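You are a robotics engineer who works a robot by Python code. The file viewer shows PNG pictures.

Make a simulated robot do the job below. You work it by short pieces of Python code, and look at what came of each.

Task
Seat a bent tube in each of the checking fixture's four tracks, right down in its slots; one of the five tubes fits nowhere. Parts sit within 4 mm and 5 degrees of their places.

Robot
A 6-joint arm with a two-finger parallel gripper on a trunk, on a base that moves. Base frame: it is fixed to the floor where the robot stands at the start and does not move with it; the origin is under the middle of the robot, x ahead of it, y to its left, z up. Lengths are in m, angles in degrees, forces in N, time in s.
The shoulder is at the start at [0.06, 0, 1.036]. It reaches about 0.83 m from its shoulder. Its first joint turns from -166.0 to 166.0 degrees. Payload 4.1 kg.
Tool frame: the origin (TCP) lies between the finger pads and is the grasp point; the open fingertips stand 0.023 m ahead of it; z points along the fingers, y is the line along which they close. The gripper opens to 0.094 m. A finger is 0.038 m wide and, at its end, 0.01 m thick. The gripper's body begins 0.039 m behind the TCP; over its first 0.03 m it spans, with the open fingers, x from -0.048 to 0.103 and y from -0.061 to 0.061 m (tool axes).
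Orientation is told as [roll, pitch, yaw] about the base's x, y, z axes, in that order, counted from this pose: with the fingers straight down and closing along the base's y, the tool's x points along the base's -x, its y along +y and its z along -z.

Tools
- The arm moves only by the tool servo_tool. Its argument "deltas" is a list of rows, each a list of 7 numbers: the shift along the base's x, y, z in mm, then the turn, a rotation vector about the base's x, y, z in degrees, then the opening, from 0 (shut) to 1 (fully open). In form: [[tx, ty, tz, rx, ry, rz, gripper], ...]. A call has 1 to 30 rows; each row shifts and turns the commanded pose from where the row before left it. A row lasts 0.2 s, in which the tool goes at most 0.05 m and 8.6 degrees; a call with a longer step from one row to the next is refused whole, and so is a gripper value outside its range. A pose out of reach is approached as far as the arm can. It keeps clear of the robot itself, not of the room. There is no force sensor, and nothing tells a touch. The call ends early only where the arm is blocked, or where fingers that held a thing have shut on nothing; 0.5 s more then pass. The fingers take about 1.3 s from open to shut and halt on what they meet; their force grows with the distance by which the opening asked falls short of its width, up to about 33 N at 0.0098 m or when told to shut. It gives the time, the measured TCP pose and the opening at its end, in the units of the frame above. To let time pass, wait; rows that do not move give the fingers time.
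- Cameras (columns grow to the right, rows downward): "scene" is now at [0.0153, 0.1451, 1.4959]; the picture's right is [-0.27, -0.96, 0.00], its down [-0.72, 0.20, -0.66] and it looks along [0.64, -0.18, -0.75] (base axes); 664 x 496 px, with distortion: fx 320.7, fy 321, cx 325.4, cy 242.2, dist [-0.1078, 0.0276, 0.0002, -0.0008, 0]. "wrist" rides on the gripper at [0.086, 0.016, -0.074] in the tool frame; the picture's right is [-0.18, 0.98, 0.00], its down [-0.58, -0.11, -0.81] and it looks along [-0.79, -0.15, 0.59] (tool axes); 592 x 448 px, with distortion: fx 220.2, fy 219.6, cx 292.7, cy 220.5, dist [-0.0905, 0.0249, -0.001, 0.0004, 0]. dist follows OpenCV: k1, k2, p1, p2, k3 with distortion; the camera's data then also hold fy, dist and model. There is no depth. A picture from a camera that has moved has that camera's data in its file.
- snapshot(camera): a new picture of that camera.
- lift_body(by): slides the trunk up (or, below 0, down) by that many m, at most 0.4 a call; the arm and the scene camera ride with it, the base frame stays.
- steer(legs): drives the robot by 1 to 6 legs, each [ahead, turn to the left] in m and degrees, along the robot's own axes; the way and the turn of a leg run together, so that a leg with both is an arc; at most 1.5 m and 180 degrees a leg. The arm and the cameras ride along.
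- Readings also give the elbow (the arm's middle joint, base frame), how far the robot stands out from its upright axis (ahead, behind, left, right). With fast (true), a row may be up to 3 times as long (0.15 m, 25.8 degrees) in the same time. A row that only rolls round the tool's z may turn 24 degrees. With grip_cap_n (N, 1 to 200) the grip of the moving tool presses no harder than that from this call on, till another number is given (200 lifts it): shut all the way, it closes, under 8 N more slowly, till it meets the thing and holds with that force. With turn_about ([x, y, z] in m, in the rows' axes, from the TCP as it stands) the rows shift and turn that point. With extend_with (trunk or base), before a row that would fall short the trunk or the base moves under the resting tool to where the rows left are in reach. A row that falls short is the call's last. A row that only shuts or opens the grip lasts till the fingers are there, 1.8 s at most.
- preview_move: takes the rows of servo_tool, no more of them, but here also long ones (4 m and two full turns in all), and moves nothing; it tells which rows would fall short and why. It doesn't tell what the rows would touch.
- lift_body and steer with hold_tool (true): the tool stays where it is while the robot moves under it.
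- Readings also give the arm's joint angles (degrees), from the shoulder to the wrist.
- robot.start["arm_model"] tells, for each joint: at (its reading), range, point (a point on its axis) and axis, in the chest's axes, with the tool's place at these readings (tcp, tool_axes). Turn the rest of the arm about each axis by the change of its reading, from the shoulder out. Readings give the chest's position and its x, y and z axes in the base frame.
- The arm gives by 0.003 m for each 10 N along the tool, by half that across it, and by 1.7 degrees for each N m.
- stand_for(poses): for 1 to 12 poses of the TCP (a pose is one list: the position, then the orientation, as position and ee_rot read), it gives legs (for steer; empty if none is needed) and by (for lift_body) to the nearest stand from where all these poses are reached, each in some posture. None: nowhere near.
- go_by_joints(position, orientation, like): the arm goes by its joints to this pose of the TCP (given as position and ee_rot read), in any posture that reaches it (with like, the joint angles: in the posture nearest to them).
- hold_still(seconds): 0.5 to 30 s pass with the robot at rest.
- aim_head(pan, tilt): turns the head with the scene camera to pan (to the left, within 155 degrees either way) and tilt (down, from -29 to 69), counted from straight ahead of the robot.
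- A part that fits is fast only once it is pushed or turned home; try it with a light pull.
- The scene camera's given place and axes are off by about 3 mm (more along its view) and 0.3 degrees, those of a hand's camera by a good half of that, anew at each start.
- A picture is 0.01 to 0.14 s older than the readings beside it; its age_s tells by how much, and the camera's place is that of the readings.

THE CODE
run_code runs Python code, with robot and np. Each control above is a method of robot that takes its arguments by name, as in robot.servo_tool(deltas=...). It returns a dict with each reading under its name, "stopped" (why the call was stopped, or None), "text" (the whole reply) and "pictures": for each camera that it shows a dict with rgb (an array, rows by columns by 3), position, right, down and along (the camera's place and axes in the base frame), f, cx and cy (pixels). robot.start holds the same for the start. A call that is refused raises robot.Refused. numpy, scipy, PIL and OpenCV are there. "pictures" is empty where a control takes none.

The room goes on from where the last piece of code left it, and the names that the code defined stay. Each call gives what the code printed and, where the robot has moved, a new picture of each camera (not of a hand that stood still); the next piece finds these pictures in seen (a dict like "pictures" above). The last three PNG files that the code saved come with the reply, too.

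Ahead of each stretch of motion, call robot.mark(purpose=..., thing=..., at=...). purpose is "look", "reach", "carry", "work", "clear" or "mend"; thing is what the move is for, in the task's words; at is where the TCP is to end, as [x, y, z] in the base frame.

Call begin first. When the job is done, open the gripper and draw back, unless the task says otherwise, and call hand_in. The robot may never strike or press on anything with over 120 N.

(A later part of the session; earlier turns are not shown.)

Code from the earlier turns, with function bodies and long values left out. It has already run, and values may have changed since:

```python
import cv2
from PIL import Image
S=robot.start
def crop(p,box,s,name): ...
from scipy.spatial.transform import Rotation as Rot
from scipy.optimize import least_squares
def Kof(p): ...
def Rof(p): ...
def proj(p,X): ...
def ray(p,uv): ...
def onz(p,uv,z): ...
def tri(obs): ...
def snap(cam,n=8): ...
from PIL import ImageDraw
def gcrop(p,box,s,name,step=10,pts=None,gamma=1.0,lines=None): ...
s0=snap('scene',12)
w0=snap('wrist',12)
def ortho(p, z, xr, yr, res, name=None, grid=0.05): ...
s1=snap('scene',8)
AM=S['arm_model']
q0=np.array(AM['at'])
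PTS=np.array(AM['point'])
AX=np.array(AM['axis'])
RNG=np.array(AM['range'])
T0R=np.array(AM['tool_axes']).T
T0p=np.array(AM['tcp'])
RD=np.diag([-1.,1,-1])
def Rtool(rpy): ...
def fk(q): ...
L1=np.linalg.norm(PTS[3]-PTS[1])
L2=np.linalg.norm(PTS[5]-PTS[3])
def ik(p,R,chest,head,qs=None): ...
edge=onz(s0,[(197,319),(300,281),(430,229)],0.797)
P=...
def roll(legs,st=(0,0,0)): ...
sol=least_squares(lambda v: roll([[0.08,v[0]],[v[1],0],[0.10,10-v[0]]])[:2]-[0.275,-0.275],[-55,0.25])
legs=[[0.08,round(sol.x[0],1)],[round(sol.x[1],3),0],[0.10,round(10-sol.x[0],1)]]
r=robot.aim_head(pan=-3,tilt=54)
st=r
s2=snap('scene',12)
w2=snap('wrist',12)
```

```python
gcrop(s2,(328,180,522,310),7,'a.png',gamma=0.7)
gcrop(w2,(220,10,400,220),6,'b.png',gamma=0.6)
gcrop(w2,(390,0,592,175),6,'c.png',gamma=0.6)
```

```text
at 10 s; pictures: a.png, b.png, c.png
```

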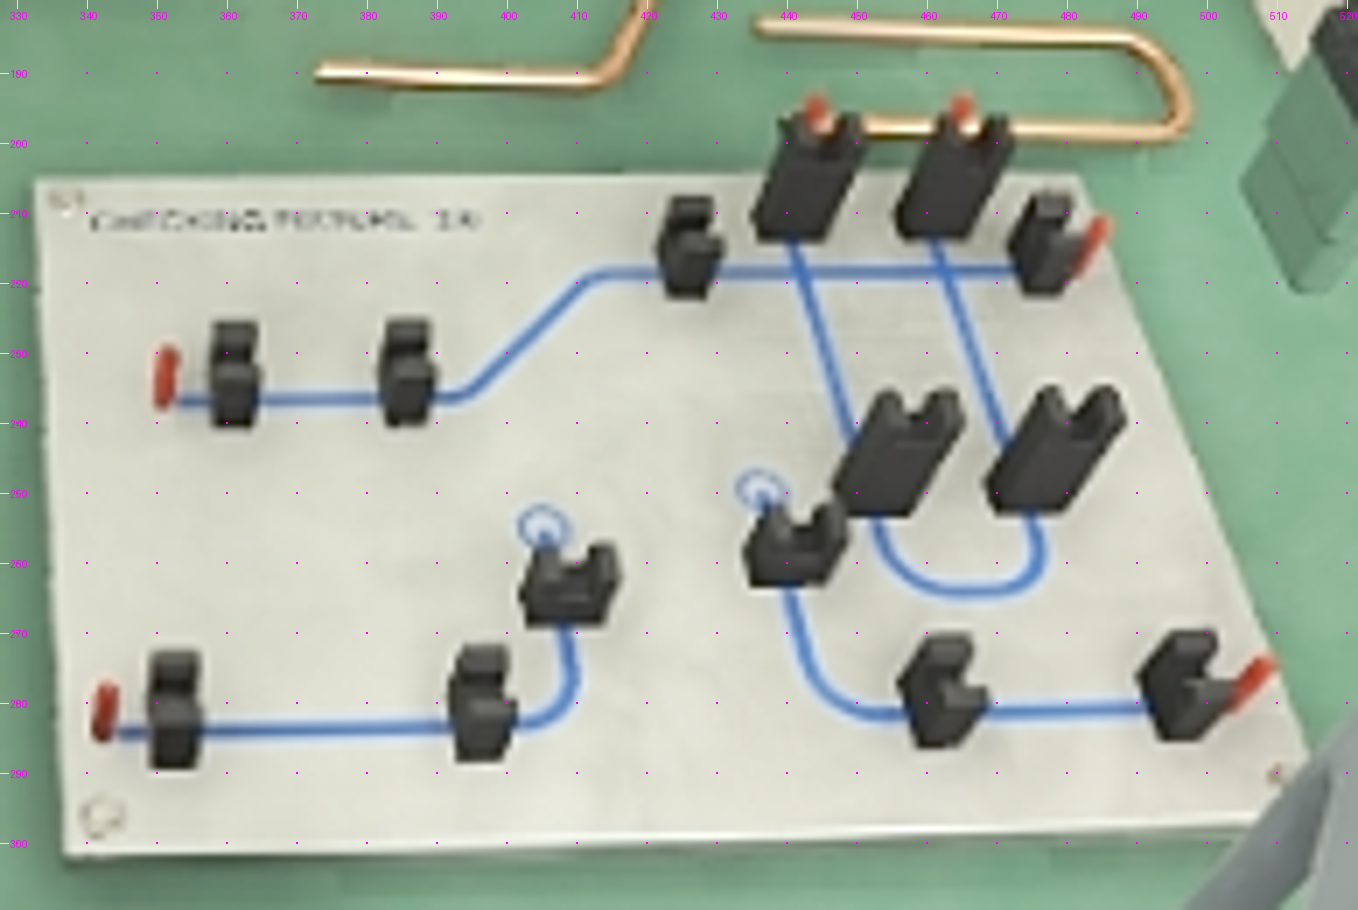

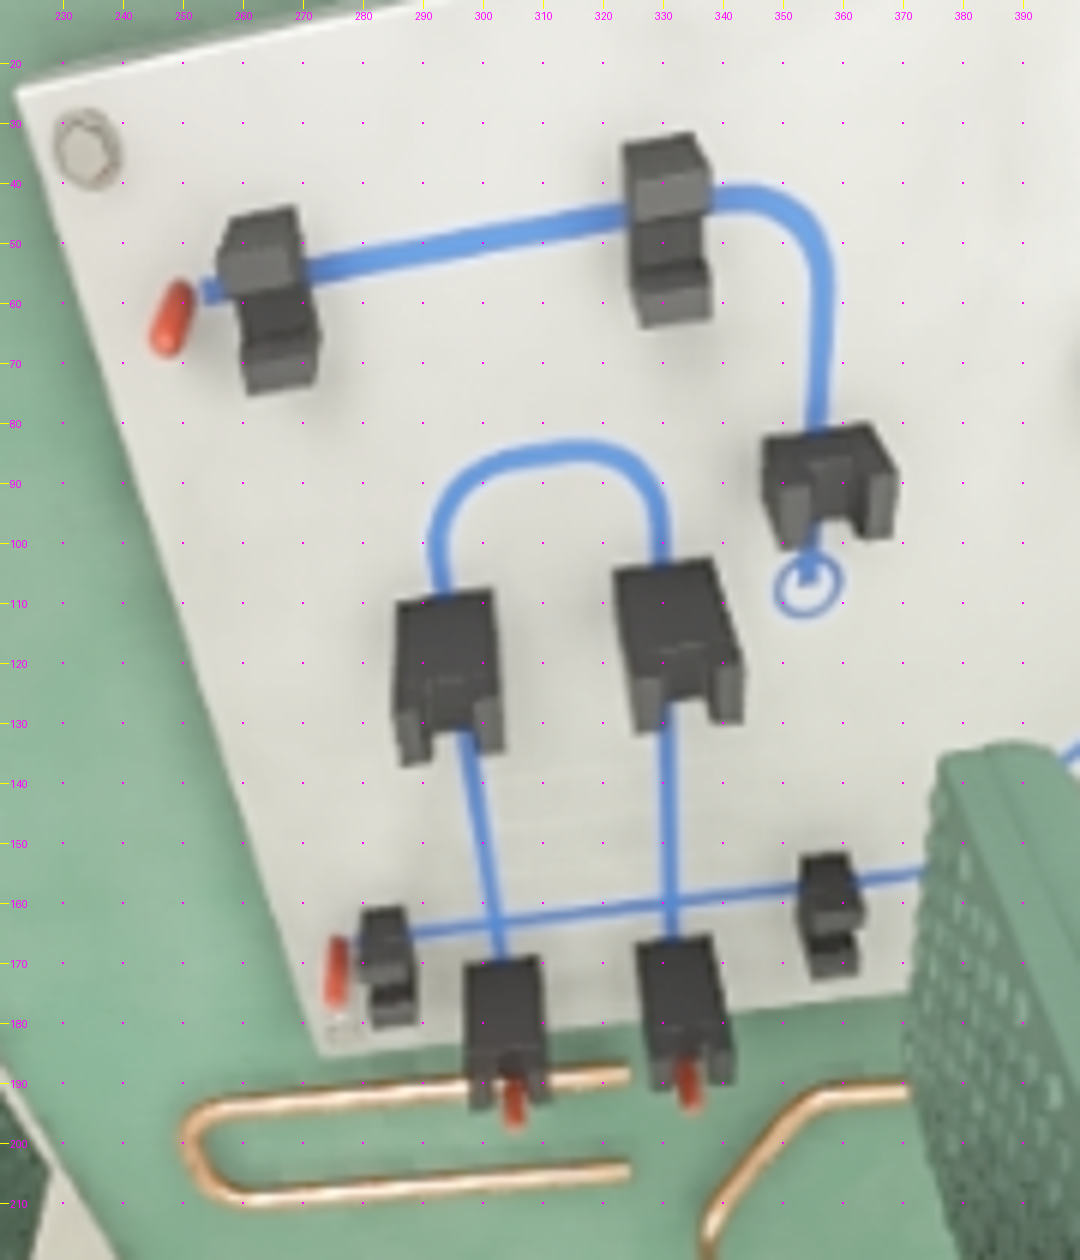

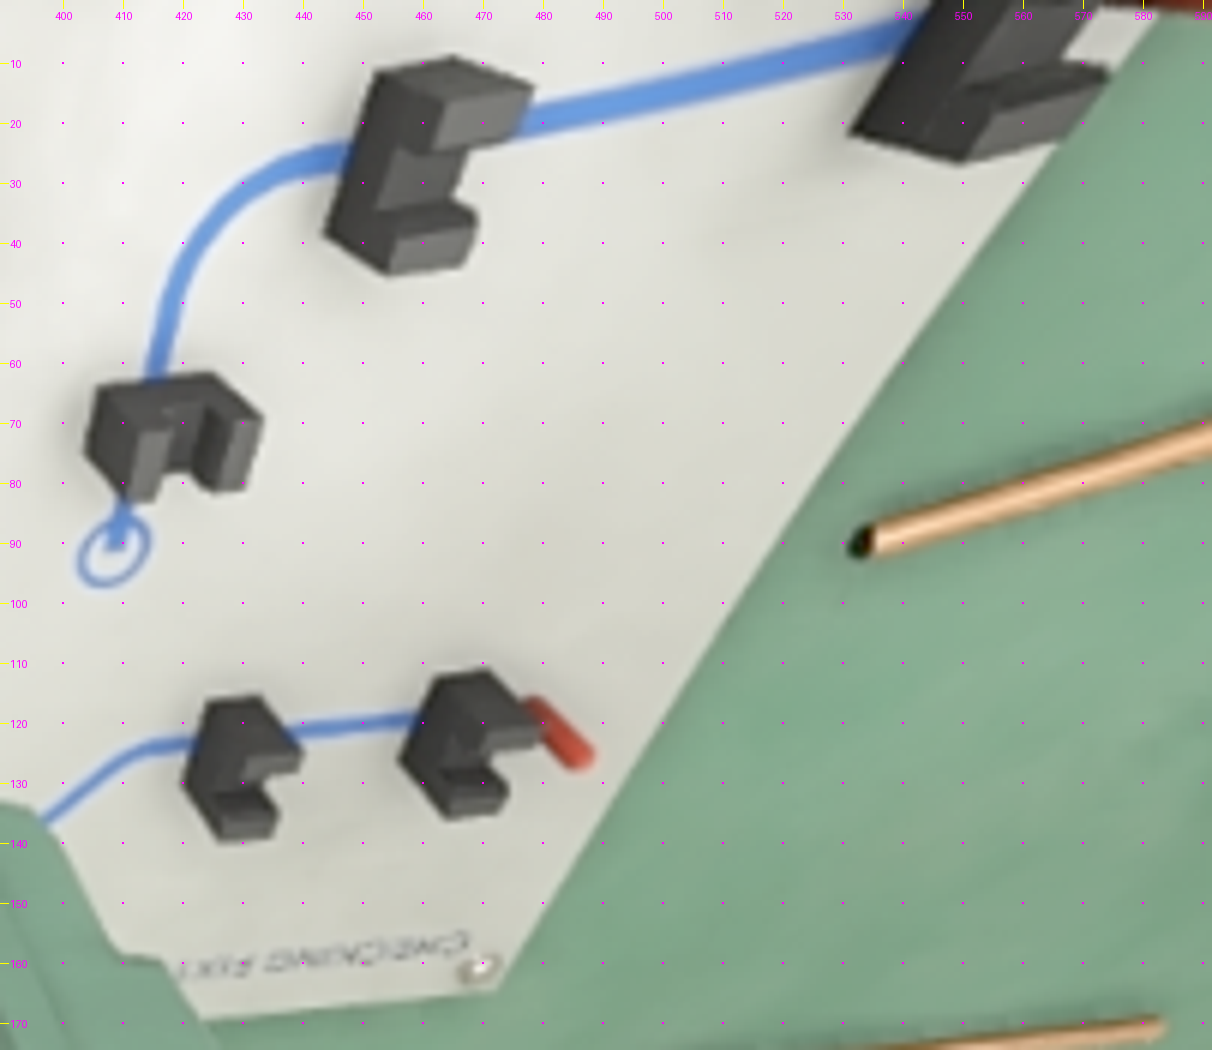

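```python
for nm,o in {'c1':[(s2,(405.2,255.0)),(w2,(408.5,91.3)),(s0,(380,195.8))],'c2':[(s2,(436,249.4)),(w2,(354.2,107)),(s0,(398.8,186.1)),(w0,(287.2,222.6))],
 'x1':[(s2,(442,218.4)),(w2,(331.3,159.8)),(s0,(391.7,166.7)),(w0,(286.8,242.8))],'x2':[(s2,(462.2,218.3)),(w2,(302.2,163.3))],
 'BL':[(s2,(332.4,205)),(w2,(472.3,164.5)),(s0,(308.7,181))],'BR':[(s2,(481.5,204.5)),(w2,(272.8,185.3))],'FL':[(s2,(336.7,301.6)),(s0,(351.4,239.5))]}.items():
    X,e=tri(o); print(nm,X.round(4),e)
print(onz(w2,[(222,24.7)],0.805))
def Rz(a): return Rot.from_euler('z',a,degrees=True).as_matrix()
def orthoF(p,z,xr,yr,res,name,o=(0.59,-0.095),psi=10,grid=0.02,gamma=0.75):
    xs=np.arange(xr[1],xr[0],-res); ys=np.arange(yr[1],yr[0],-res)
    X=np.stack(np.broadcast_arrays(xs[:,None],ys[None,:],z),-1)@Rz(psi).T+[o[0],o[1],0]
    uv=proj(p,X).astype(np.float32)
    a=cv2.remap(p['rgb'],uv[...,0],uv[...,1],cv2.INTER_CUBIC); a=(255*(a/255.)**gamma).astype(np.uint8)
    im=Image.fromarray(a); d=ImageDraw.Draw(im)
    for x in np.arange(np.ceil(xr[0]/grid)*grid,xr[1],grid):
        r=(xr[1]-x)/res; d.text((2,r-5),'%d'%round(x*1000),fill=(255,0,255))
        for y in np.arange(np.ceil(yr[0]/grid)*grid,yr[1],grid):
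            c=(yr[1]-y)/res; d.rectangle([c-1,r-1,c,r],fill=(255,0,255))
    for y in np.arange(np.ceil(yr[0]/grid)*grid,yr[1],grid):
        c=(yr[1]-y)/res; d.text((c-10,2),'%d'%round(y*1000),fill=(255,0,255))
    im.save(name)
orthoF(s2,0.805,(-0.01,0.32),(-0.46,0.02),0.0004,'a.png')
orthoF(w2,0.805,(-0.01,0.32),(-0.46,0.02),0.0004,'b.png')
orthoF(s2,0.801,(-0.02,0.52),(-0.54,0.42),0.0007,'c.png',grid=0.04)
```

```text
c1 [ 0.739  -0.2472  0.8105] [array([ 0.3, -0.1]), array([0.8, 1.8]), array([0.5, 0.9])]
c2 [ 0.7691 -0.3291  0.8108] [array([ 0.8, -0.2]), array([1. , 1.9]), array([0.6, 0.8]), array([ 0.4, -0.3])]
x1 [ 0.88   -0.3521  0.8106] [array([ 0.8, -0.2]), array([0.3, 1.1]), array([0.5, 0.6]), array([ 0.8, -0.3])]
x2 [ 0.8955 -0.4116  0.8021] [array([0. , 0.2]), array([0. , 0.3])]
BL [ 0.8796 -0.0396  0.8105] [array([0.4, 0.2]), array([0.3, 1. ]), array([-0. ,  0.6])]
BR [ 0.9634 -0.4779  0.8001] [array([-0.,  0.]), array([0., 0.])]
FL [ 0.5793 -0.0908  0.8195] [array([0.1, 0.1]), array([-0.1, -0.1])]
[[ 0.65985606 -0.5298395   0.805     ]]
at 10 s; pictures: a.png, b.png, c.png
```

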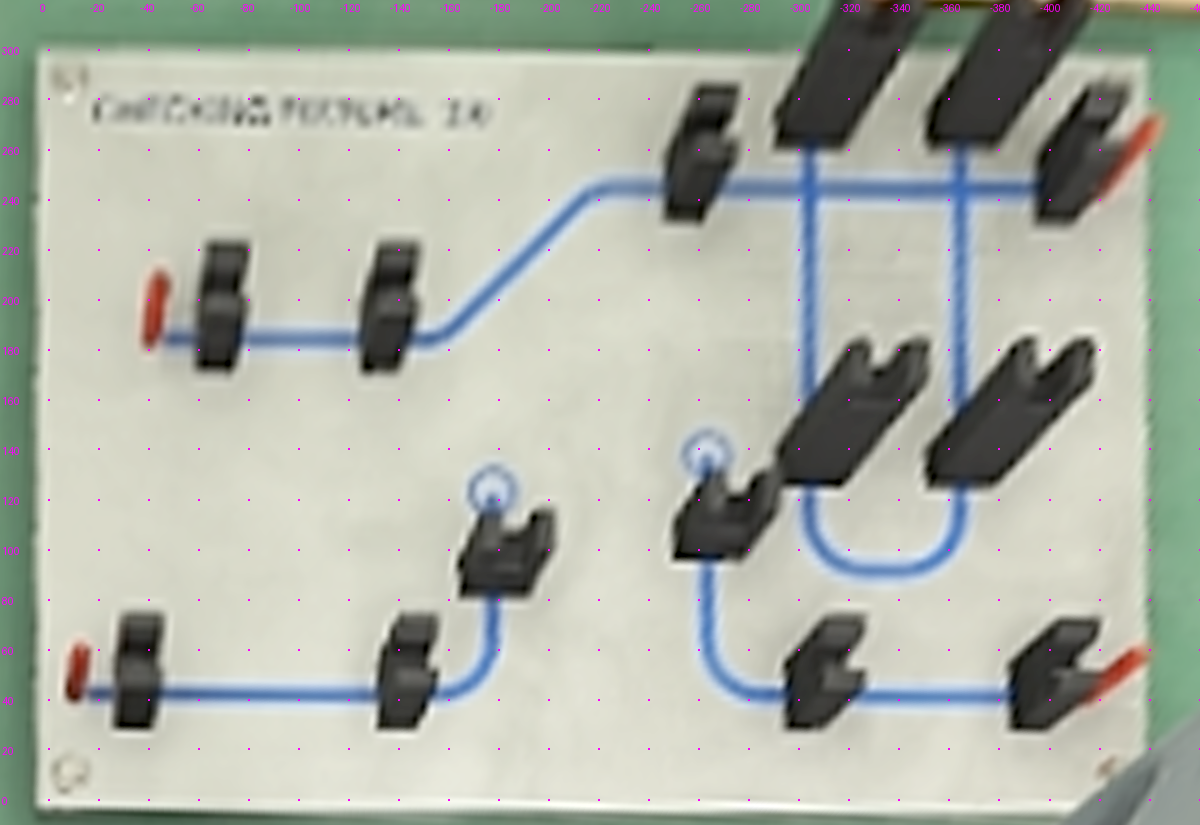

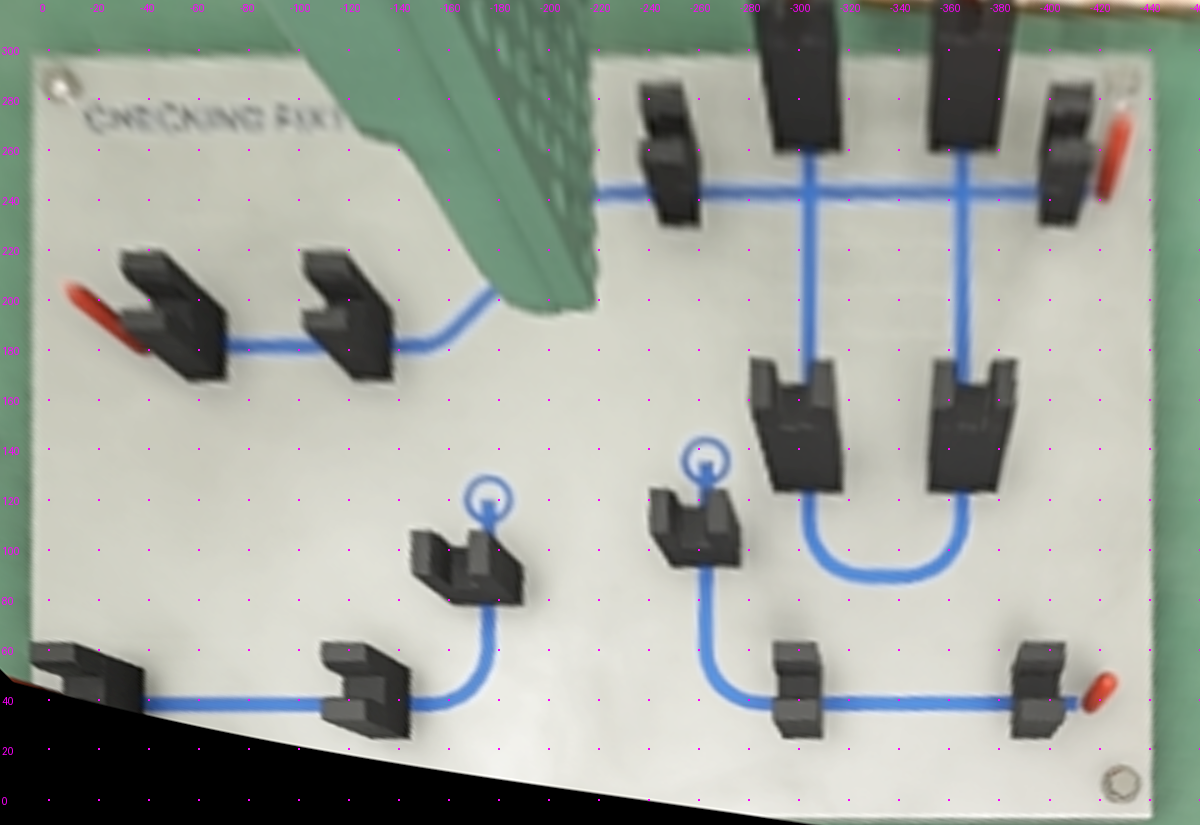

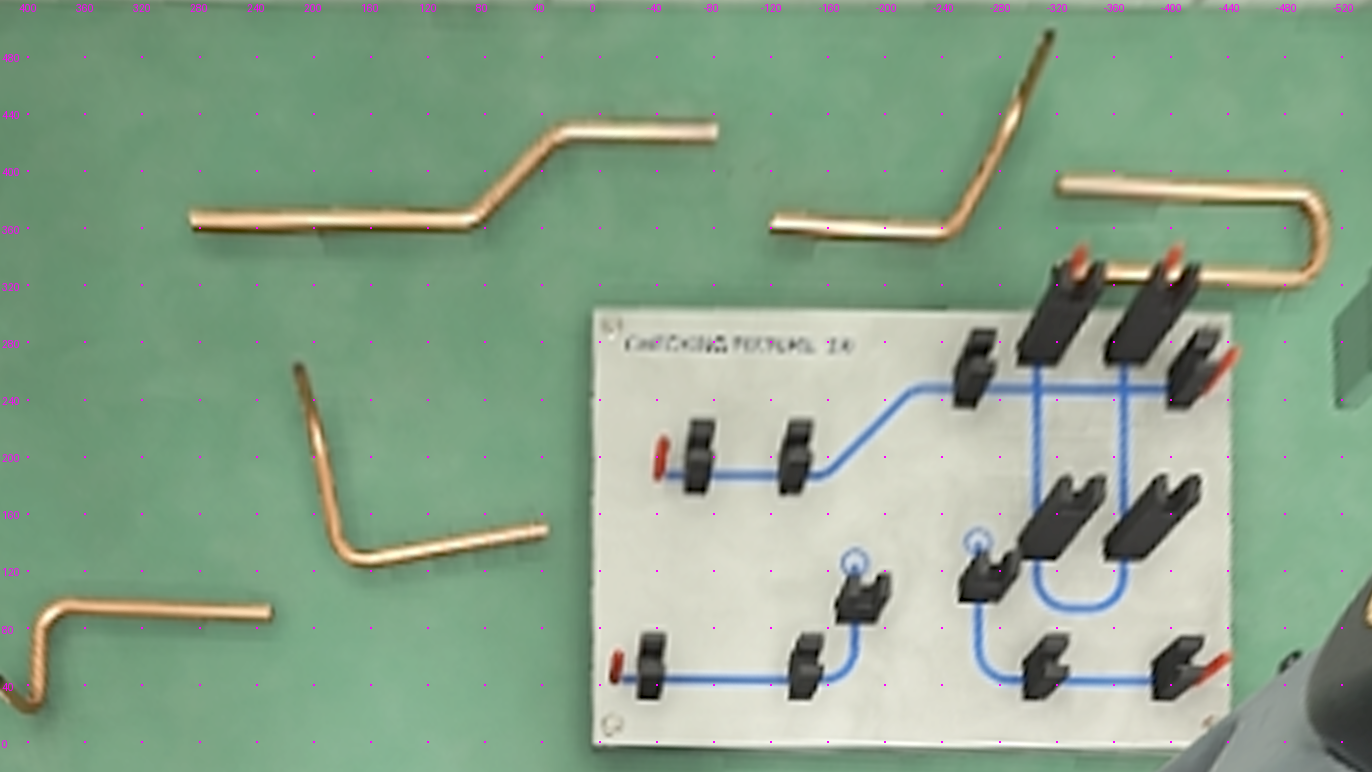

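```python
from scipy.ndimage import map_coordinates, gaussian_filter1d
PAR={}  # name -> [value, prior, sigma]
def addp(n,v,s): PAR[n]=[np.array(v,float),np.array(v,float),np.ones(len(v))*np.array(s,float)]
def vals(): return {k:v[0] for k,v in PAR.items()}
addp('wrist',[0]*6,[1.7,1.7,2.5,.2,.2,.2]); addp('scene',[0]*6,[3,3,4.5,.3,.3,.3])
addp('stand0',[0]*3,[3,3,.3])
addp('plate',[590,-95,805,10],[.01,.01,20,3]); addp('ztube',[801],[20]); addp('rb',[24],[5])
addp('T1',[40,-176,160,81],10); addp('T2',[40,-263,147,97],10); addp('TZ',[213,-186,112,60.5,200],10); addp('TU',[91,-334.5,61,187],10)
def pf(x,y): return list((Rz(10)@[x,y,0])[:2]+[590,-95])
addp('A',pf(96,390)+[10+178.5],[20,20,10]); addp('Ad',[160,81,52,90],[15,15,15,10])
addp('B',pf(125,181)+[10+10],[20,20,10]); addp('Bd',[147,97,52,90],[15,15,15,10])
addp('C',pf(357,-248)+[10-3],[20,20,10]); addp('Cd',[128,95,52,62],[15,15,15,10])
addp('Z',pf(397,57)+[10+180],[20,20,10]); addp('Zd',[112,60.5,200],15)
addp('U',pf(355,-505)+[10+88],[20,20,10]); addp('Ud',[61,187],15)
def fillet(V,rb,ns,na=5):
    V=np.array(V,float); out=[]; tg=[]; cur=V[0]
    for i in range(1,len(V)):
        d=V[i]-V[i-1]; d/=np.linalg.norm(d)
        if i<len(V)-1:
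            e=V[i+1]-V[i]; e/=np.linalg.norm(e); a=np.arccos(d@e); t=rb*np.tan(a/2); end=V[i]-d*t
        else: end=V[i]
        s=np.linspace(0,1,ns[i-1])[:,None]; out.append(cur+(end-cur)*s); tg.append(np.tile(d,(len(s),1)))
        if i<len(V)-1:
            n=e-d*(d@e); n/=np.linalg.norm(n); th=np.linspace(0,a,na+2)[1:-1,None]
            out.append(end+rb*np.sin(th)*d+rb*(1-np.cos(th))*n); tg.append(np.cos(th)*d+np.sin(th)*n); cur=V[i]+e*t
    return np.vstack(out),np.vstack(tg)
def shape(k,d,rb,flat=False):
    if k in 'ABC':
        sg=-1 if k=='B' else 1
        if flat: return fillet([[0,sg*d[0],0],[0,0,0],[d[1],0,0]],rb,[36,14])
        a=np.radians(d[3]); e=[d[1]*np.sin(a),-sg*d[1]*np.cos(a)]
        return fillet([[0,sg*d[0],0],[0,0,0],e+[0],e+[d[2]]],rb,[30,9,7])
    if k=='Z':
        h=d[1]/2; return fillet([[-h,h+d[0],0],[-h,h,0],[h,-h,0],[h,-h-d[2],0]],rb,[24,15,42],3)
    if k=='U':
        h=d[0]/2; return fillet([[d[1],h,0],[0,h,0],[0,-h,0],[d[1],-h,0]],rb,[36,3,36],6)
TR={'A':'T1','B':'T2','Z':'TZ','U':'TU'}; RT={v:k for k,v in TR.items()}
def rz(a):
    a=np.radians(a);c,s=np.cos(a),np.sin(a); return np.array([[c,-s,0],[s,c,0],[0,0,1.]])
def rv(v): return cv2.Rodrigues(np.radians(np.asarray(v,float)))[0]
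def trackpose(t,V):
    pl=V['plate']; R=rz(pl[3]); return R,R@[V[t][0],V[t][1],0]+pl[:3]
VIEWS={}
def campose(vn,V):
    v=VIEWS[vn]; p=v['p']; R=v['R0']; t=p['position']*1000
    for d in (V[v['cam']],V['v_'+vn]):
        t=t+R@d[:3]; R=R@rv(d[3:])
    if v['stand'] in V:
        s=V[v['stand']]; c=np.array([750,-200,0]); t=rz(s[2])@(t-c)+c+[s[0],s[1],0]; R=rz(s[2])@R
    return R,t
def pj(p,R,t,X):
    c=(X-t)@R; z=np.maximum(c[:,2],1e-3); x=c[:,0]/z; y=c[:,1]/z
    k1,k2,p1,p2,k3=p['dist']; r2=x*x+y*y; d=1+k1*r2+k2*r2*r2
    return np.stack([p['f']*(x*d+2*p1*x*y+p2*(r2+2*x*x))+p['cx'],p['fy']*(y*d+p1*(r2+2*y*y)+2*p2*x*y)+p['cy']],-1)
def corr(vn):
    R,t=campose(vn,vals()); p=dict(VIEWS[vn]['p']); p['position']=t/1000; p['right'],p['down'],p['along']=R.T; return p
def toolpose(vn,V):
    v=VIEWS[VIEWS[vn]['tool']]; R=v['R0']; t=v['p']['position']*1000; d=V['v_'+VIEWS[vn]['tool']]
    t=t+R@d[:3]; R=R@rv(d[3:])
    if v['stand'] in V:
        s=V[v['stand']]; c=np.array([750,-200,0]); t=rz(s[2])@(t-c)+c+[s[0],s[1],0]; R=rz(s[2])@R
    Rt=R@HE_R.T; return Rt,t-Rt@HE_t
HE_R=RD.T@Rof(w0).T; HE_t=RD.T@(w0['position']-S['position'])*1000
def curve(o,V,vn=None):
    rb=V['rb'][0]
    if o in RT:
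        X,T=shape(RT[o],V[o][2:],rb,True); R,t=trackpose(o,V)
    elif o in('c1','c2'):
        tn='T'+o[1]; R,t=trackpose(tn,V); th=np.linspace(0,2*np.pi,16,endpoint=False)
        X=np.c_[V[tn][3]+V['rc'][0]*np.cos(th),V['rc'][0]*np.sin(th),0*th]; T=np.c_[-np.sin(th),np.cos(th),0*th]
    else:
        k=o[0]; X,T=shape(k,V[k+'d'],rb); R,t=tubepose(o,V,vn)
    return X@R.T+t,T@R.T
def tubepose(o,V,vn=None):
    if len(o)==1: return rz(V[o][2]),np.r_[V[o][:2],V['ztube']]
    if o[1]=='h':
        Rt,tt=toolpose(vn,V); R0,t0=HELD[o]; d=V[o]; g=np.array([0,0,17.])
        return Rt@rv(d[3:])@R0, tt+Rt@(rv(d[3:])@(t0-g)+g+d[:3])
    R,t=trackpose(TR[o[0]],V); d=V[o]; return R@rv(d[3:]),t+R@d[:3]
HELD={}
addp('rc',[9],2); RAD=4.75
def addview(vn,p,cam,stand,objs,tool=None):
    VIEWS[vn]=dict(p=p,cam=cam,stand=stand,objs=objs,R0=Rof(p).T,M={},tool=tool or vn)
    addp('v_'+vn,[0]*6,[.4,.4,.4,.07,.07,.07])
def samp(img,uv): return np.stack([map_coordinates(img[...,c],[uv[:,1],uv[:,0]],order=1,mode='nearest') for c in range(3)],-1)
def cross(s,f,lvl):
    # from the outside (end of array) inwards, first crossing
    i=np.where(f>lvl)[0]
    if len(i)==0 or i[-1]==len(f)-1: return None
    i=i[-1]; return s[i]+(s[i+1]-s[i])*(f[i]-lvl)/(f[i]-f[i+1])
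def measure(vn,search=3.0):
    v=VIEWS[vn]; V=vals(); p=v['p']; img=p['f32']; R,t=campose(vn,V); H,W=img.shape[:2]; v['M']={}; v['Wd']={}
    for o in v['objs']:
        X,T=curve(o,V,vn); uv=pj(p,R,t,X); tg=pj(p,R,t,X+T*.1)-uv; sc=np.linalg.norm(tg,axis=1,keepdims=True)+1e-12; tg/=sc; nr=np.c_[-tg[:,1],tg[:,0]]
        blue=o in RT or o in('c1','c2')
        side=np.cross(T,[0,0,1.] if blue else X-t); side/=np.linalg.norm(side,axis=1,keepdims=True)
        hw0=(2.5 if o in RT else 1.0) if blue else RAD
        hw=np.abs(((pj(p,R,t,X+side*hw0)-pj(p,R,t,X-side*hw0))*nr).sum(1))/2
        off=(((pj(p,R,t,X+side*hw0)+pj(p,R,t,X-side*hw0))/2-uv)*nr).sum(1)
        M=[];Wd=[];cen={}
        for i in range(len(X)):
            if not(4<uv[i,0]<W-5 and 4<uv[i,1]<H-5) or hw[i]>40: continue
            if v['cam']=='wrist' and uv[i,1]>262-(uv[i,0]-140)*0.105 and 130<uv[i,0]<470: continue
            if 'mask' in v and v['mask'][int(uv[i,1]),int(uv[i,0])]: continue
            if i in(0,len(X)-1) and o[0]!='c': continue
            L=hw[i]+1.8+(min(search,1.) if o[0]=='c' else search); s=np.arange(-L,L+.01,.2); Q=uv[i]+s[:,None]*nr[i]
            if Q.min()<0 or Q[:,0].max()>W-1 or Q[:,1].max()>H-1: continue
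            c=samp(img,Q)
            if blue:
                f=c[:,2]-c[:,0]; lum=c[:,2]
                if lum.min()<0.72*lum.max() or (c[:,1]-np.maximum(c[:,0],c[:,2])).max()>18 or lum.min()<85: continue
                if o[0]=='c' and hw[i]<0.45: continue
                b0,b1=f[:3].mean(),f[-3:].mean(); pk=f.max()
                if pk-max(b0,b1)<(25 if o[0]=='c' else 45) or abs(b0-b1)>20: continue
                e1=cross(s,f,(pk+b1)/2); e0=cross(s[::-1],f[::-1],(pk+b0)/2)
            else:
                f=(c[:,0]-c[:,1])/(c.sum(1)+30); b0,b1=f[:3].mean(),f[-3:].mean(); pk=min(f.max(),0.07)
                if pk<0.025 or max(b0,b1)>0.015 or pk-max(b0,b1)<0.035: continue
                if (b0<-0.04)!=(b1<-0.04) and hw[i]<5: continue
                e1=cross(s,f,(pk+b1)/2); e0=cross(s[::-1],f[::-1],(pk+b0)/2)
            if e0 is None or e1 is None: continue
            w=(e1-e0)/2
            if abs(w-hw[i])>(1.0 if blue else 0.6)+0.12*hw[i]: continue
            m=uv[i]+nr[i]*((e0+e1)/2-off[i]); M.append([i,*m,*nr[i],1.0]); Wd.append([hw[i],w]); cen[i]=(e0+e1)/2
        if o[0]!='c':
            for i,j,sg in((0,1,-1),(len(X)-1,len(X)-2,1)):
                if blue or j not in cen or not(8<uv[i,0]<W-9 and 8<uv[i,1]<H-9): continue
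                if 'mask' in v and v['mask'][int(uv[i,1]),int(uv[i,0])]: continue
                up=np.cross(side[i],T[i]); ex=max((pj(p,R,t,X[i]+np.array([up,-up])*RAD)-uv[i])@(tg[i]*sg))
                s=np.arange(-2-search,2.5+search,.2)+ex; c=samp(img,uv[i]+nr[i]*cen[j]+s[:,None]*tg[i]*sg)
                f=c[:,0]-c[:,1]; b=f[-3:].mean()
                if b>-25: continue
                e=cross(s,f,(b+min(f.max(),20))/2)
                if e is not None: M.append([i,*(uv[i]+tg[i]*sg*(e-ex)),*tg[i],1.5])
        if M: v['M'][o]=np.array(M); v['Wd'][o]=np.array(Wd)
def resid(V,names,split=False):
    out={};cache={}
    for vn in names:
        v=VIEWS[vn]; R,t=campose(vn,V)
        for o,M in v['M'].items():
            key=(o,v['tool']) if o[1:2]=='h' else o
            if key not in cache: cache[key]=curve(o,V,vn)[0]
            X=cache[key][M[:,0].astype(int)]
            r=((pj(v['p'],R,t,X)-M[:,1:3])*M[:,3:5]).sum(1)
            if not split:
                sg=0.3 if (o in RT or o[0]=='c') else 0.7
                r=np.sign(r)*np.sqrt(np.log1p((r/0.6)**2))*0.6*M[:,5]/sg if ROB else r*M[:,5]/sg
            out[vn,o]=r
    return out if split else np.concatenate(list(out.values()))
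ROB=False
def solve(free=None,names=None,it=8):
    global COV
    names=names or list(VIEWS); free=free or list(PAR); V=vals(); sl={};n=0
    for k in free: sl[k]=slice(n,n+len(V[k])); n+=len(V[k])
    pr=np.concatenate([PAR[k][1] for k in free]); sg=np.concatenate([PAR[k][2] for k in free])
    def f(x):
        for k in free: V[k]=x[sl[k]]
        return np.r_[resid(V,names),(x-pr)/sg]
    def jac(x):
        f0=f(x); return np.array([(f(x+1e-4*e)-f0)/1e-4 for e in np.eye(n)]).T
    s=least_squares(f,np.concatenate([V[k] for k in free]),jac=jac,x_scale=sg,max_nfev=it)
    sd=np.sqrt(np.diag(np.linalg.inv(s.jac.T@s.jac))); COV={k:sd[sl[k]] for k in free}
    for k in free: PAR[k][0]=s.x[sl[k]].copy()
def report(keys=None,names=None):
    for k in keys or PAR: print(k,PAR[k][0].round(2),'+-',COV[k].round(2) if k in COV else '')
    R=resid(vals(),names or list(VIEWS),True)
    for vn in names or VIEWS: print(vn,' '.join('%s:%d/%.2f'%(o,len(r),np.sqrt((r**2).mean())) for (a,o),r in R.items() if a==vn))
def show(vn,box,s,name,objs=None,gamma=.8):
    v=VIEWS[vn];V=vals();R,t=campose(vn,V)
    Ls=[]
    for o in objs or v['objs']:
        u=pj(v['p'],R,t,curve(o,V,vn)[0]); u=u[(np.abs(u-300)<900).all(1)]
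        if len(u)>1: Ls.append(u)
    gcrop(v['p'],box,s,name,step=20,gamma=gamma,lines=Ls,pts=np.vstack([M[:,1:3] for M in v['M'].values()]) if v['M'] else None)
np.set_printoptions(suppress=True,linewidth=160)
TRK=['T1','T2','TZ','TU','c1','c2']
addview('s0',s0,'scene','stand0',TRK+list('ABCZU')); addview('w0',w0,'wrist','stand0',TRK+list('ABZ'))
addview('s1',s1,'scene','stand0',TRK+list('ABCZU'))
addview('s2',s2,'scene','stand1',TRK+list('ABCZU')); addview('w2',w2,'wrist','stand1',TRK+list('BCZU'))
import time; t0=time.time()
for se,ROB in((4,False),(2,True),(1.2,True)):
    for vn in VIEWS: measure(vn,se)
    solve()
report(); print(time.time()-t0)
show('s2',(150,150,530,310),4,'a.png'); show('w2',(220,0,592,240),4,'b.png')
```

```text
wrist [-0.08 -0.29  0.39 -0.11  0.1   0.08] +- [1.48 1.43 1.94 0.09 0.12 0.1 ]
scene [ 0.25 -0.95 -0.62 -0.1   0.17 -0.19] +- [1.85 1.58 2.15 0.08 0.1  0.12]
stand0 [-1.32  1.37 -0.05] +- [1.57 1.42 0.08]
plate [590.   -95.   812.94   9.97] +- [0.01 0.01 2.66 0.15]
ztube [803.86] +- [2.76]
rb [23.18] +- [0.32]
T1 [  37.54 -177.57  160.     80.28] +- [ 1.92  1.48 10.    0.66]
T2 [  37.97 -262.88  146.99   95.04] +- [ 1.96  1.51 10.    0.83]
TZ [ 208.26 -187.63  112.     60.24  199.98] +- [ 2.38  1.5  10.    0.43 10.  ]
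TU [  87.86 -333.18   59.84  187.01] +- [ 2.07  1.62  0.3  10.  ]
A [614.23 302.38 188.1 ] +- [2.27 3.05 0.32]
Ad [160.74  79.15  46.58  90.51] +- [1.23 1.22 2.1  0.83]
B [679.02 101.92  19.82] +- [2.12 2.36 0.35]
Bd [144.3   94.73  48.    89.55] +- [1.11 1.48 1.43 0.52]
C [ 981.67 -277.6     7.03] +- [2.97 2.02 0.66]
Cd [128.    90.95  52.    64.33] +- [15.    1.72 15.    0.83]
Z [966.5   28.74 190.52] +- [2.91 2.39 0.27]
Zd [110.59  60.1  195.94] +- [1.46 1.05 1.35]
U [1025.28 -532.3    98.18] +- [3.2  2.24 0.29]
Ud [ 60.04 184.61] +- [0.54 1.23]
rc [8.2] +- [0.41]
v_s0 [-0.01  0.03 -0.02 -0.01  0.01 -0.01] +- [0.39 0.38 0.37 0.05 0.05 0.05]
v_w0 [-0.01 -0.1   0.1   0.03 -0.01 -0.01] +- [0.39 0.37 0.37 0.06 0.06 0.06]
v_s1 [-0.02  0.01 -0.03  0.02 -0.01  0.  ] +- [0.39 0.38 0.38 0.05 0.05 0.05]
v_s2 [ 0.03 -0.05  0.04 -0.02  0.01 -0.01] +- [0.39 0.38 0.38 0.05 0.05 0.06]
v_w2 [ 0.01  0.08 -0.09 -0.04  0.02  0.02] +- [0.39 0.38 0.37 0.06 0.06 0.06]
s0 T1:13/0.03 T2:17/0.07 TZ:23/0.08 TU:24/0.06 A:52/0.30 B:48/0.08 C:29/0.10 Z:59/0.06 U:46/0.11
w0 T1:31/0.05 T2:25/0.04 TZ:29/0.05 TU:22/0.08 A:37/0.14 B:33/0.10 Z:12/0.05
s1 T1:15/0.04 T2:16/0.03 TZ:27/0.07 TU:25/0.06 A:50/0.26 B:56/0.09 C:51/0.07 Z:87/0.06 U:55/0.28
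s2 T1:11/0.04 T2:25/0.06 TZ:41/0.03 TU:38/0.03 A:55/0.26 B:56/0.17 C:46/0.14 Z:81/0.10 U:71/0.14
w2 T1:22/0.04 T2:32/0.08 TZ:43/0.05 TU:51/0.06 c1:6/0.05 c2:3/0.07 B:15/0.08 C:32/0.12 Z:70/0.04 U:80/0.09
8.54429292678833
at 10 s; pictures: a.png, b.png
```

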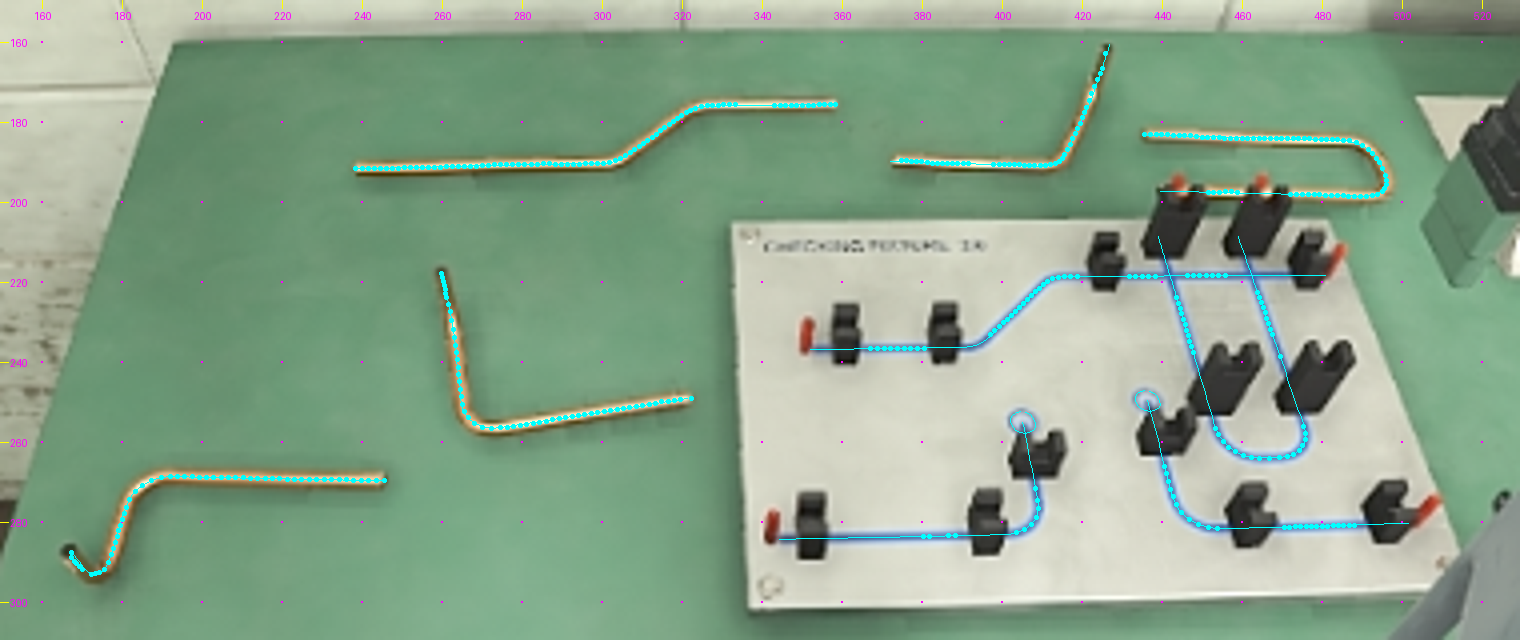

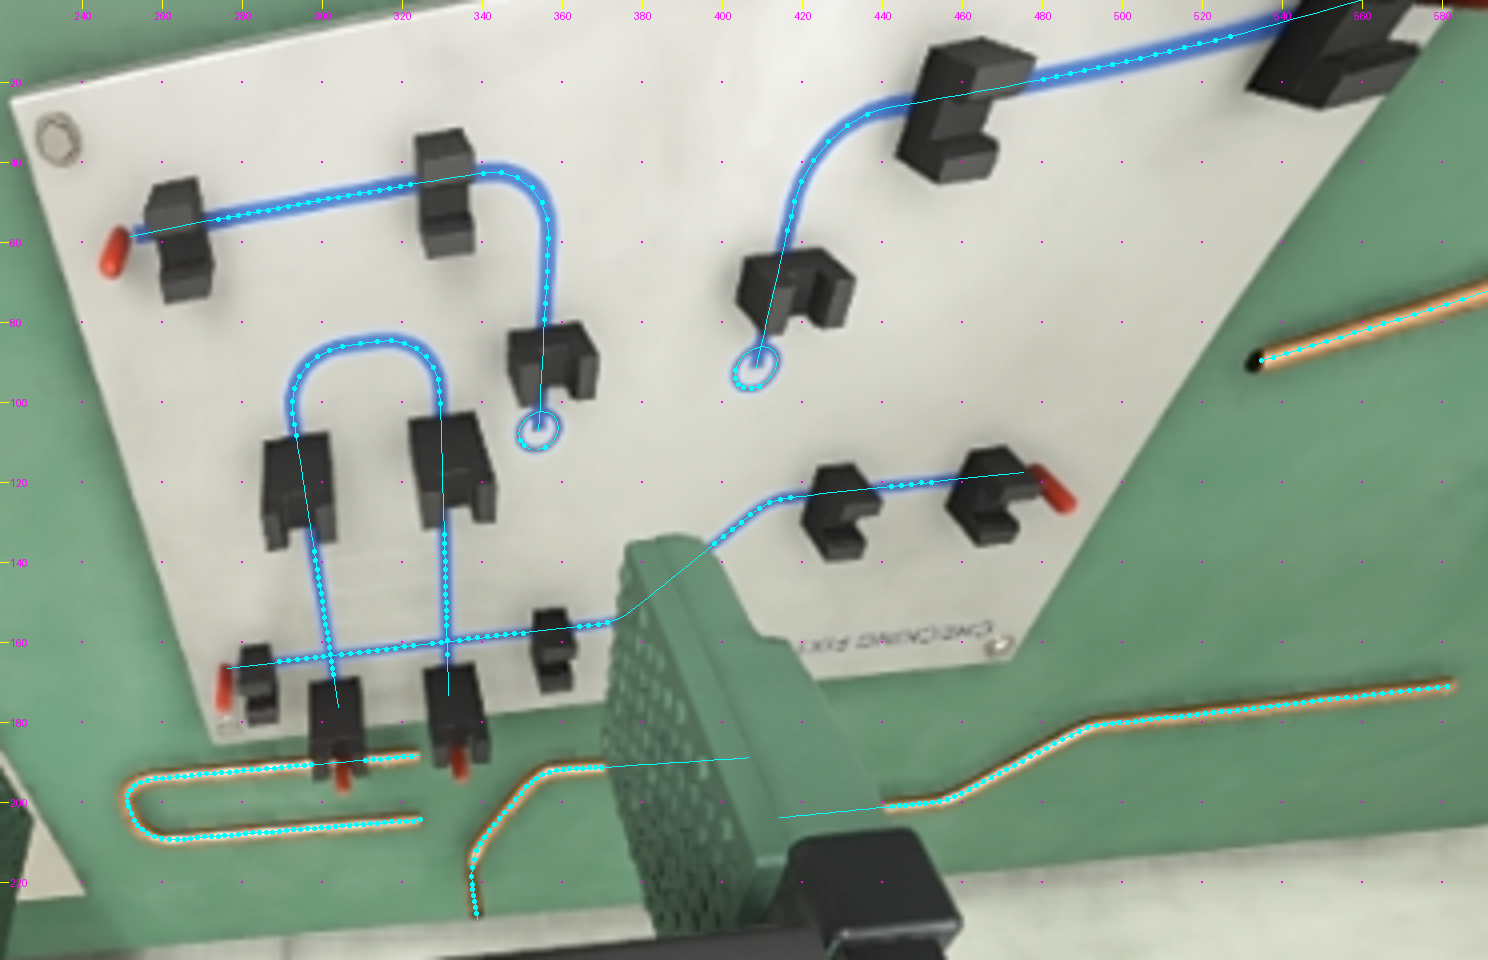

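```python
def toplate(X):
    pl=PAR['plate'][0]; return (np.asarray(X)-pl[:3])@rz(pl[3])
def onplane(vn,uv,axis,val):
    p=corr(vn); pl=PAR['plate'][0]; o=toplate(p['position']*1000); d=ray(p,uv)@rz(pl[3]); t=(val-o[axis])/d[:,axis]; return o+d*t[:,None]
b=onplane('w2',[(405.5,64),(424.7,61.5)],2,0); print('T1 short post base',b.round(1))
print(onplane('w2',[(412.7,71),(418,70.3),(427,68.3),(433.2,68.8),(414,66.7),(423,65.5)],0,b[:,0].mean()).round(1))
b=onplane('w2',[(321.5,104.2),(338,102.3)],2,0); print('U post base',b.round(1))
print(onplane('w2',[(324.7,122.5),(330,121.8),(338.3,120),(343.7,120.5),(328.3,117),(337,116)],0,b[:,0].mean()).round(1))
print('T2 posts',onplane('w2',[(323.2,33.5),(335,31.5),(257.8,45.7),(268.8,43.8)],2,0).round(1))
print('T1 posts',onplane('s2',[(348.8,289.3),(355.8,289.3),(392.6,288.2),(399.6,288.2)],2,0).round(1))
print('Z posts',onplane('w2',[(423.8,116.3),(432.8,115.3),(462,112.3),(470.8,111),(352.7,152),(361,151.4),(279.8,160.8),(287,160.3)],2,0).round(1))
print('U far posts',onplane('w2',[(296.7,169.7),(309.2,168.8),(325.5,166.6),(338,165.4)],2,0).round(1))
for nm,o in {'T2pin':[('s2',(508,274.6)),('w2',(247,66.5))],'Zpin1':[('s2',(351.6,230.2)),('w2',(486,125.8))],'Zpin2':[('s2',(484.8,211.5)),('w2',(275.4,175.8))],'Upin1':[('s2',(444.2,194.3)),('w2',(334.8,193))],'Upin2':[('s2',(465.2,194.2)),('w2',(305.3,196.2))],'T1pin':[('s2',(342.8,278.3)),('s0',(348.3,220.7))]}.items():
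    X,e=tri([(corr(a),u) for a,u in o]); print(nm,toplate(X*1000).round(1),e)
for vn in('w2','w0','s2'):
    for o,w in VIEWS[vn]['Wd'].items():
        if o in 'ABZU': print(vn,o,w.mean(0).round(2))
from scipy.interpolate import splev
def smoothpath(W,blend):
    W=[np.array(w,float) for w in W]; out=[W[0]]
    for i in range(1,len(W)-1):
        a,b,c=W[i-1],W[i],W[i+1]; l1=np.linalg.norm(b-a);l2=np.linalg.norm(c-b)
        r1=min(blend,l1*.5);r2=min(blend,l2*.5); p0=b+(a-b)/l1*r1; p2=b+(c-b)/l2*r2
        for t in np.linspace(0,1,15): out.append((1-t)**2*p0+2*t*(1-t)*b+t*t*p2)
    out.append(W[-1]); out=np.array(out); s=np.r_[0,np.cumsum(np.linalg.norm(np.diff(out,axis=0),axis=1))]+np.arange(len(out))*1e-9
    u=np.linspace(0,s[-1],600); return np.stack([np.interp(u,s,out[:,k]) for k in range(3)],1),u
def plan(W,R1=None,dyaw=None,g0=None,g1=None,blend=40,v=42,w=8.2,rs=(0,1),gs=(0,1),ramp=2.0,nmin=2):
    # W: waypoints in mm (start is the present TCP)
    p0=np.array(st['position'])*1000; R0=Rtool(st['ee_rot']); Pp,u=smoothpath([p0]+list(W),blend); f=u/u[-1]
    if R1 is None: R1=R0
    D=R1@R0.T; y=np.degrees(np.arctan2(D[1,0]-D[0,1],D[0,0]+D[1,1]))
    if dyaw is not None: y+=360*round((dyaw-y)/360)
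    rest=Rot.from_matrix(D@rz(-y)).as_rotvec(degrees=True)
    fr=np.clip((f-rs[0])/(rs[1]-rs[0]),0,1); ang=np.hypot(y,np.linalg.norm(rest))
    c=np.r_[0,np.cumsum(np.maximum(np.diff(u)/v,np.diff(fr)*ang/w))]
    n=max(nmin,int(np.ceil(c[-1]+ramp))); k=np.arange(n)+.5; sp=np.minimum(1,np.minimum(k,n-k)/max(ramp,1e-6)); cs=np.r_[0,np.cumsum(sp)]/sp.sum()*c[-1]
    Q=np.stack([np.interp(cs,c,Pp[:,j]) for j in range(3)],1); F=np.interp(cs,c,fr); FF=np.interp(cs,c,f)
    Rs=[rv(rest*a)@rz(y*a) for a in F]; g0=GRIP if g0 is None else g0; g1=g0 if g1 is None else g1
    return [[*map(float,Q[i+1]-Q[i]),*map(float,Rot.from_matrix(Rs[i+1]@Rs[i].T).as_rotvec(degrees=True)),float(g0+(g1-g0)*np.clip((FF[i+1]-gs[0])/(gs[1]-gs[0]),0,1))] for i in range(n)]
GRIP=1.0
def run(rows,**kw):
    global st,GRIP
    assert len(rows)<=30,len(rows)
    st=robot.servo_tool(deltas=rows,**kw); GRIP=rows[-1][6]
    print(len(rows),'rows; stopped',st['stopped'],{k:st[k] for k in('time','position','ee_rot','width','joint angles','chest position')})
def grasp(k,gl,yawl):
    R,t=tubepose(k,vals()); return R@np.r_[gl,0]+t, PAR[k][0][2]+yawl
gB,yB=grasp('B',[0,-80],90); print(gB,yB)
rows=plan([gB+[0,0,150],gB+[0,0,75]],Rtool([0,0,yB]),g1=0.4,blend=70,rs=(0,.9))
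print(len(rows),robot.preview_move(deltas=rows)['text'])
```

```text
T1 short post base [[  76.7 -191.4    0. ]
 [  76.7 -164.     0. ]]
[[  76.7 -190.4   27.4]
 [  76.7 -183.2   27.3]
 [  76.7 -170.1   24.5]
 [  76.7 -163.3   28.7]
 [  76.7 -183.9   13.5]
 [  76.7 -171.4   13.4]]
U post base [[ 120.2 -316.6    0. ]
 [ 120.9 -289.7    0. ]]
[[ 120.6 -316.8   56.9]
 [ 120.6 -309.    57. ]
 [ 120.6 -296.6   55. ]
 [ 120.6 -289.2   58.3]
 [ 120.6 -310.    42.7]
 [ 120.6 -297.    43.2]]
T2 posts [[  24.3 -308.7    0. ]
 [  24.4 -293.2    0. ]
 [  24.2 -397.8    0. ]
 [  24.5 -382.4    0. ]]
T1 posts [[  24.   -27.1    0. ]
 [  23.7  -43.7    0. ]
 [  24.6 -131.7    0. ]
 [  24.1 -148.6    0. ]]
Z posts [[ 164.7 -140.2    0. ]
 [ 164.7 -124.6    0. ]
 [ 165.1  -74.4    0. ]
 [ 164.5  -59.7    0. ]
 [ 224.8 -260.8    0. ]
 [ 225.6 -244.5    0. ]
 [ 224.4 -407.5    0. ]
 [ 225.5 -392.7    0. ]]
U far posts [[ 253.4 -376.7    0. ]
 [ 255.  -350.2    0. ]
 [ 254.2 -315.7    0. ]
 [ 254.9 -289.6    0. ]]
T2pin [  38.8 -414.3   26.6] [array([-0., -0.]), array([-0.1, -0.1])]
Zpin1 [178.  -42.2  28.5] [array([0. , 0.1]), array([-0. ,  0.1])]
Zpin2 [ 239.  -418.5   27.8] [array([-0. ,  0.1]), array([0. , 0.2])]
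Upin1 [ 278.9 -302.9   54.8] [array([ 0., -0.]), array([ 0., -0.])]
Upin2 [ 279.2 -363.2   55. ] [array([-0.,  0.]), array([-0.,  0.])]
T1pin [ 39.  -12.2  27.3] [array([-0.1, -0.1]), array([0.1, 0.1])]
w2 B [3.09 3.55]
w2 Z [1.94 2.43]
w2 U [1.87 2.41]
w0 A [2.31 2.7 ]
w0 B [2.1  2.47]
w0 Z [1.53 1.96]
s2 A [1.96 2.38]
s2 B [1.83 2.23]
s2 Z [1.58 2.07]
s2 U [1.56 2.02]
[706.14527502  26.66151588 803.86372341] 109.82040548881749
16 every row is in reach
at 10 s; pictures: scene, wrist
```

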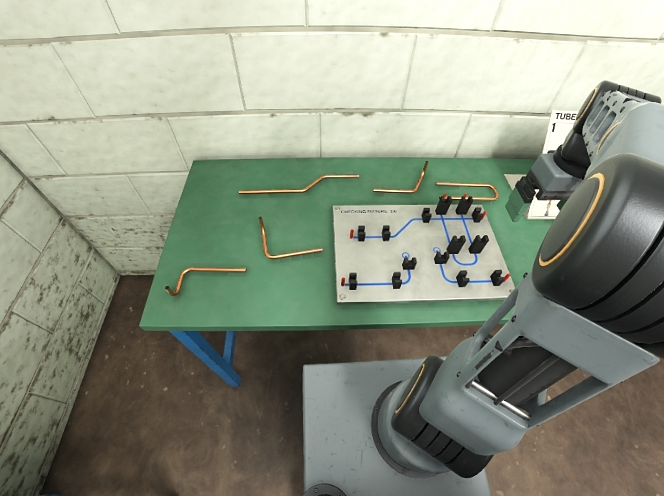

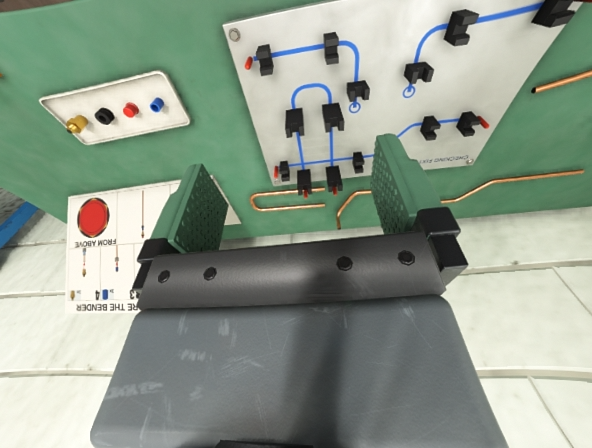

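```python
gB,yB=grasp('B',[0,-82],90)
robot.mark(purpose="reach",thing="L-shaped tube for the front right track",at=list((gB+[0,0,19])/1000))
run(plan([gB+[0,0,150],gB+[0,0,65]],Rtool([0,0,yB]),g1=0.4,blend=70,rs=(0,.9)))
def look(n,ow,os_,stand):
    w=snap('wrist',8); s=snap('scene',8)
    addview('w%d'%n,w,'wrist',stand,ow); addview('s%d'%n,s,'scene',stand,os_,tool='w%d'%n)
    VIEWS['w%d'%n]['st']=st
look(3,list('ABZ'),TRK+list('ABCZU'),'stand1')
for se,ROB in((5,True),(2,True),(1.2,True)):
    for vn in('w3','s3'): measure(vn,se)
    solve()
report()
show('w3',(100,0,592,300),3,'a.png')
```

```text
16 rows; stopped None {'time': 13.3, 'position': [0.7051, 0.0256, 0.8687], 'ee_rot': [0.5, 0.3, 109.8], 'width': 0.0371, 'joint angles': [-26.5, 35.6, 0.0, 101.5, 0.0, 43.3, -71.5], 'chest position': [0.2802, -0.2754, 1.0344]}
wrist [ 0.49 -0.78 -0.08 -0.1   0.08  0.05] +- [0.88 1.32 1.29 0.07 0.12 0.09]
scene [-1.06 -0.11 -1.9  -0.12  0.18 -0.22] +- [1.21 1.3  1.79 0.07 0.1  0.12]
stand0 [-2.42  1.8  -0.03] +- [1.16 1.12 0.07]
plate [590.   -95.   811.67   9.99] +- [0.01 0.01 2.06 0.15]
ztube [802.27] +- [1.97]
rb [23.29] +- [0.3]
T1 [  36.94 -176.67  159.97   80.48] +- [ 0.74  0.63 10.    0.62]
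T2 [  37.37 -262.2   147.     95.29] +- [ 0.81  0.72 10.    0.79]
TZ [ 208.08 -186.78  112.     60.44  199.95] +- [ 1.2   0.66 10.    0.36 10.  ]
TU [  87.4  -332.7    60.01  187.01] +- [ 0.92  0.85  0.23 10.  ]
A [613.49 304.26 188.11] +- [1.37 1.86 0.29]
Ad [160.83  80.33  47.07  89.81] +- [1.03 0.88 1.58 0.77]
B [678.26 103.59  19.96] +- [0.98 1.27 0.19]
Bd [146.2   95.27  48.4   89.66] +- [1.1  1.37 1.42 0.4 ]
C [ 982.07 -276.76    7.08] +- [1.7  1.48 0.66]
Cd [127.99  90.98  52.02  64.29] +- [15.    1.72 15.    0.83]
Z [966.61  30.43 190.56] +- [1.65 1.58 0.22]
Zd [110.95  60.24 196.52] +- [1.38 0.9  1.12]
U [1026.07 -532.15   98.26] +- [1.85 1.62 0.27]
Ud [ 60.24 185.11] +- [0.46 1.03]
rc [8.23] +- [0.4]
v_s0 [ 0.    0.   -0.03  0.01  0.02 -0.  ] +- [0.39 0.38 0.37 0.04 0.05 0.05]
v_w0 [ 0.03 -0.12  0.18  0.03 -0.   -0.01] +- [0.39 0.37 0.37 0.06 0.06 0.05]
v_s1 [ 0.01  0.08 -0.04  0.01  0.    0.01] +- [0.39 0.38 0.38 0.05 0.05 0.05]
v_s2 [-0.01 -0.07  0.06 -0.02 -0.   -0.01] +- [0.38 0.37 0.34 0.04 0.04 0.05]
v_w2 [-0.01  0.06 -0.08 -0.03  0.03  0.02] +- [0.38 0.37 0.37 0.06 0.06 0.05]
v_w3 [ 0.01  0.02 -0.1  -0.   -0.02 -0.  ] +- [0.39 0.39 0.39 0.07 0.07 0.07]
v_s3 [-0.02 -0.02 -0.   -0.01 -0.01 -0.01] +- [0.38 0.37 0.35 0.04 0.04 0.05]
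s0 T1:13/0.03 T2:17/0.07 TZ:23/0.08 TU:24/0.06 A:52/0.38 B:48/0.08 C:29/0.09 Z:59/0.06 U:46/0.10
w0 T1:31/0.05 T2:25/0.04 TZ:29/0.05 TU:22/0.08 A:37/0.15 B:33/0.13 Z:12/0.06
s1 T1:15/0.04 T2:16/0.04 TZ:27/0.07 TU:25/0.06 A:50/0.29 B:56/0.08 C:51/0.06 Z:87/0.07 U:55/0.28
s2 T1:11/0.04 T2:25/0.06 TZ:41/0.03 TU:38/0.03 A:55/0.18 B:56/0.10 C:46/0.14 Z:81/0.10 U:71/0.14
w2 T1:22/0.04 T2:32/0.08 TZ:43/0.05 TU:51/0.06 c1:6/0.05 c2:3/0.06 B:15/0.45 C:32/0.10 Z:70/0.05 U:80/0.09
w3 B:38/0.08 Z:40/0.06
s3 T2:12/0.04 TZ:8/0.04 TU:22/0.03 A:55/0.16 B:56/0.27 Z:22/0.05 U:64/0.14
at 13 s; pictures: scene, wrist, a.png
```

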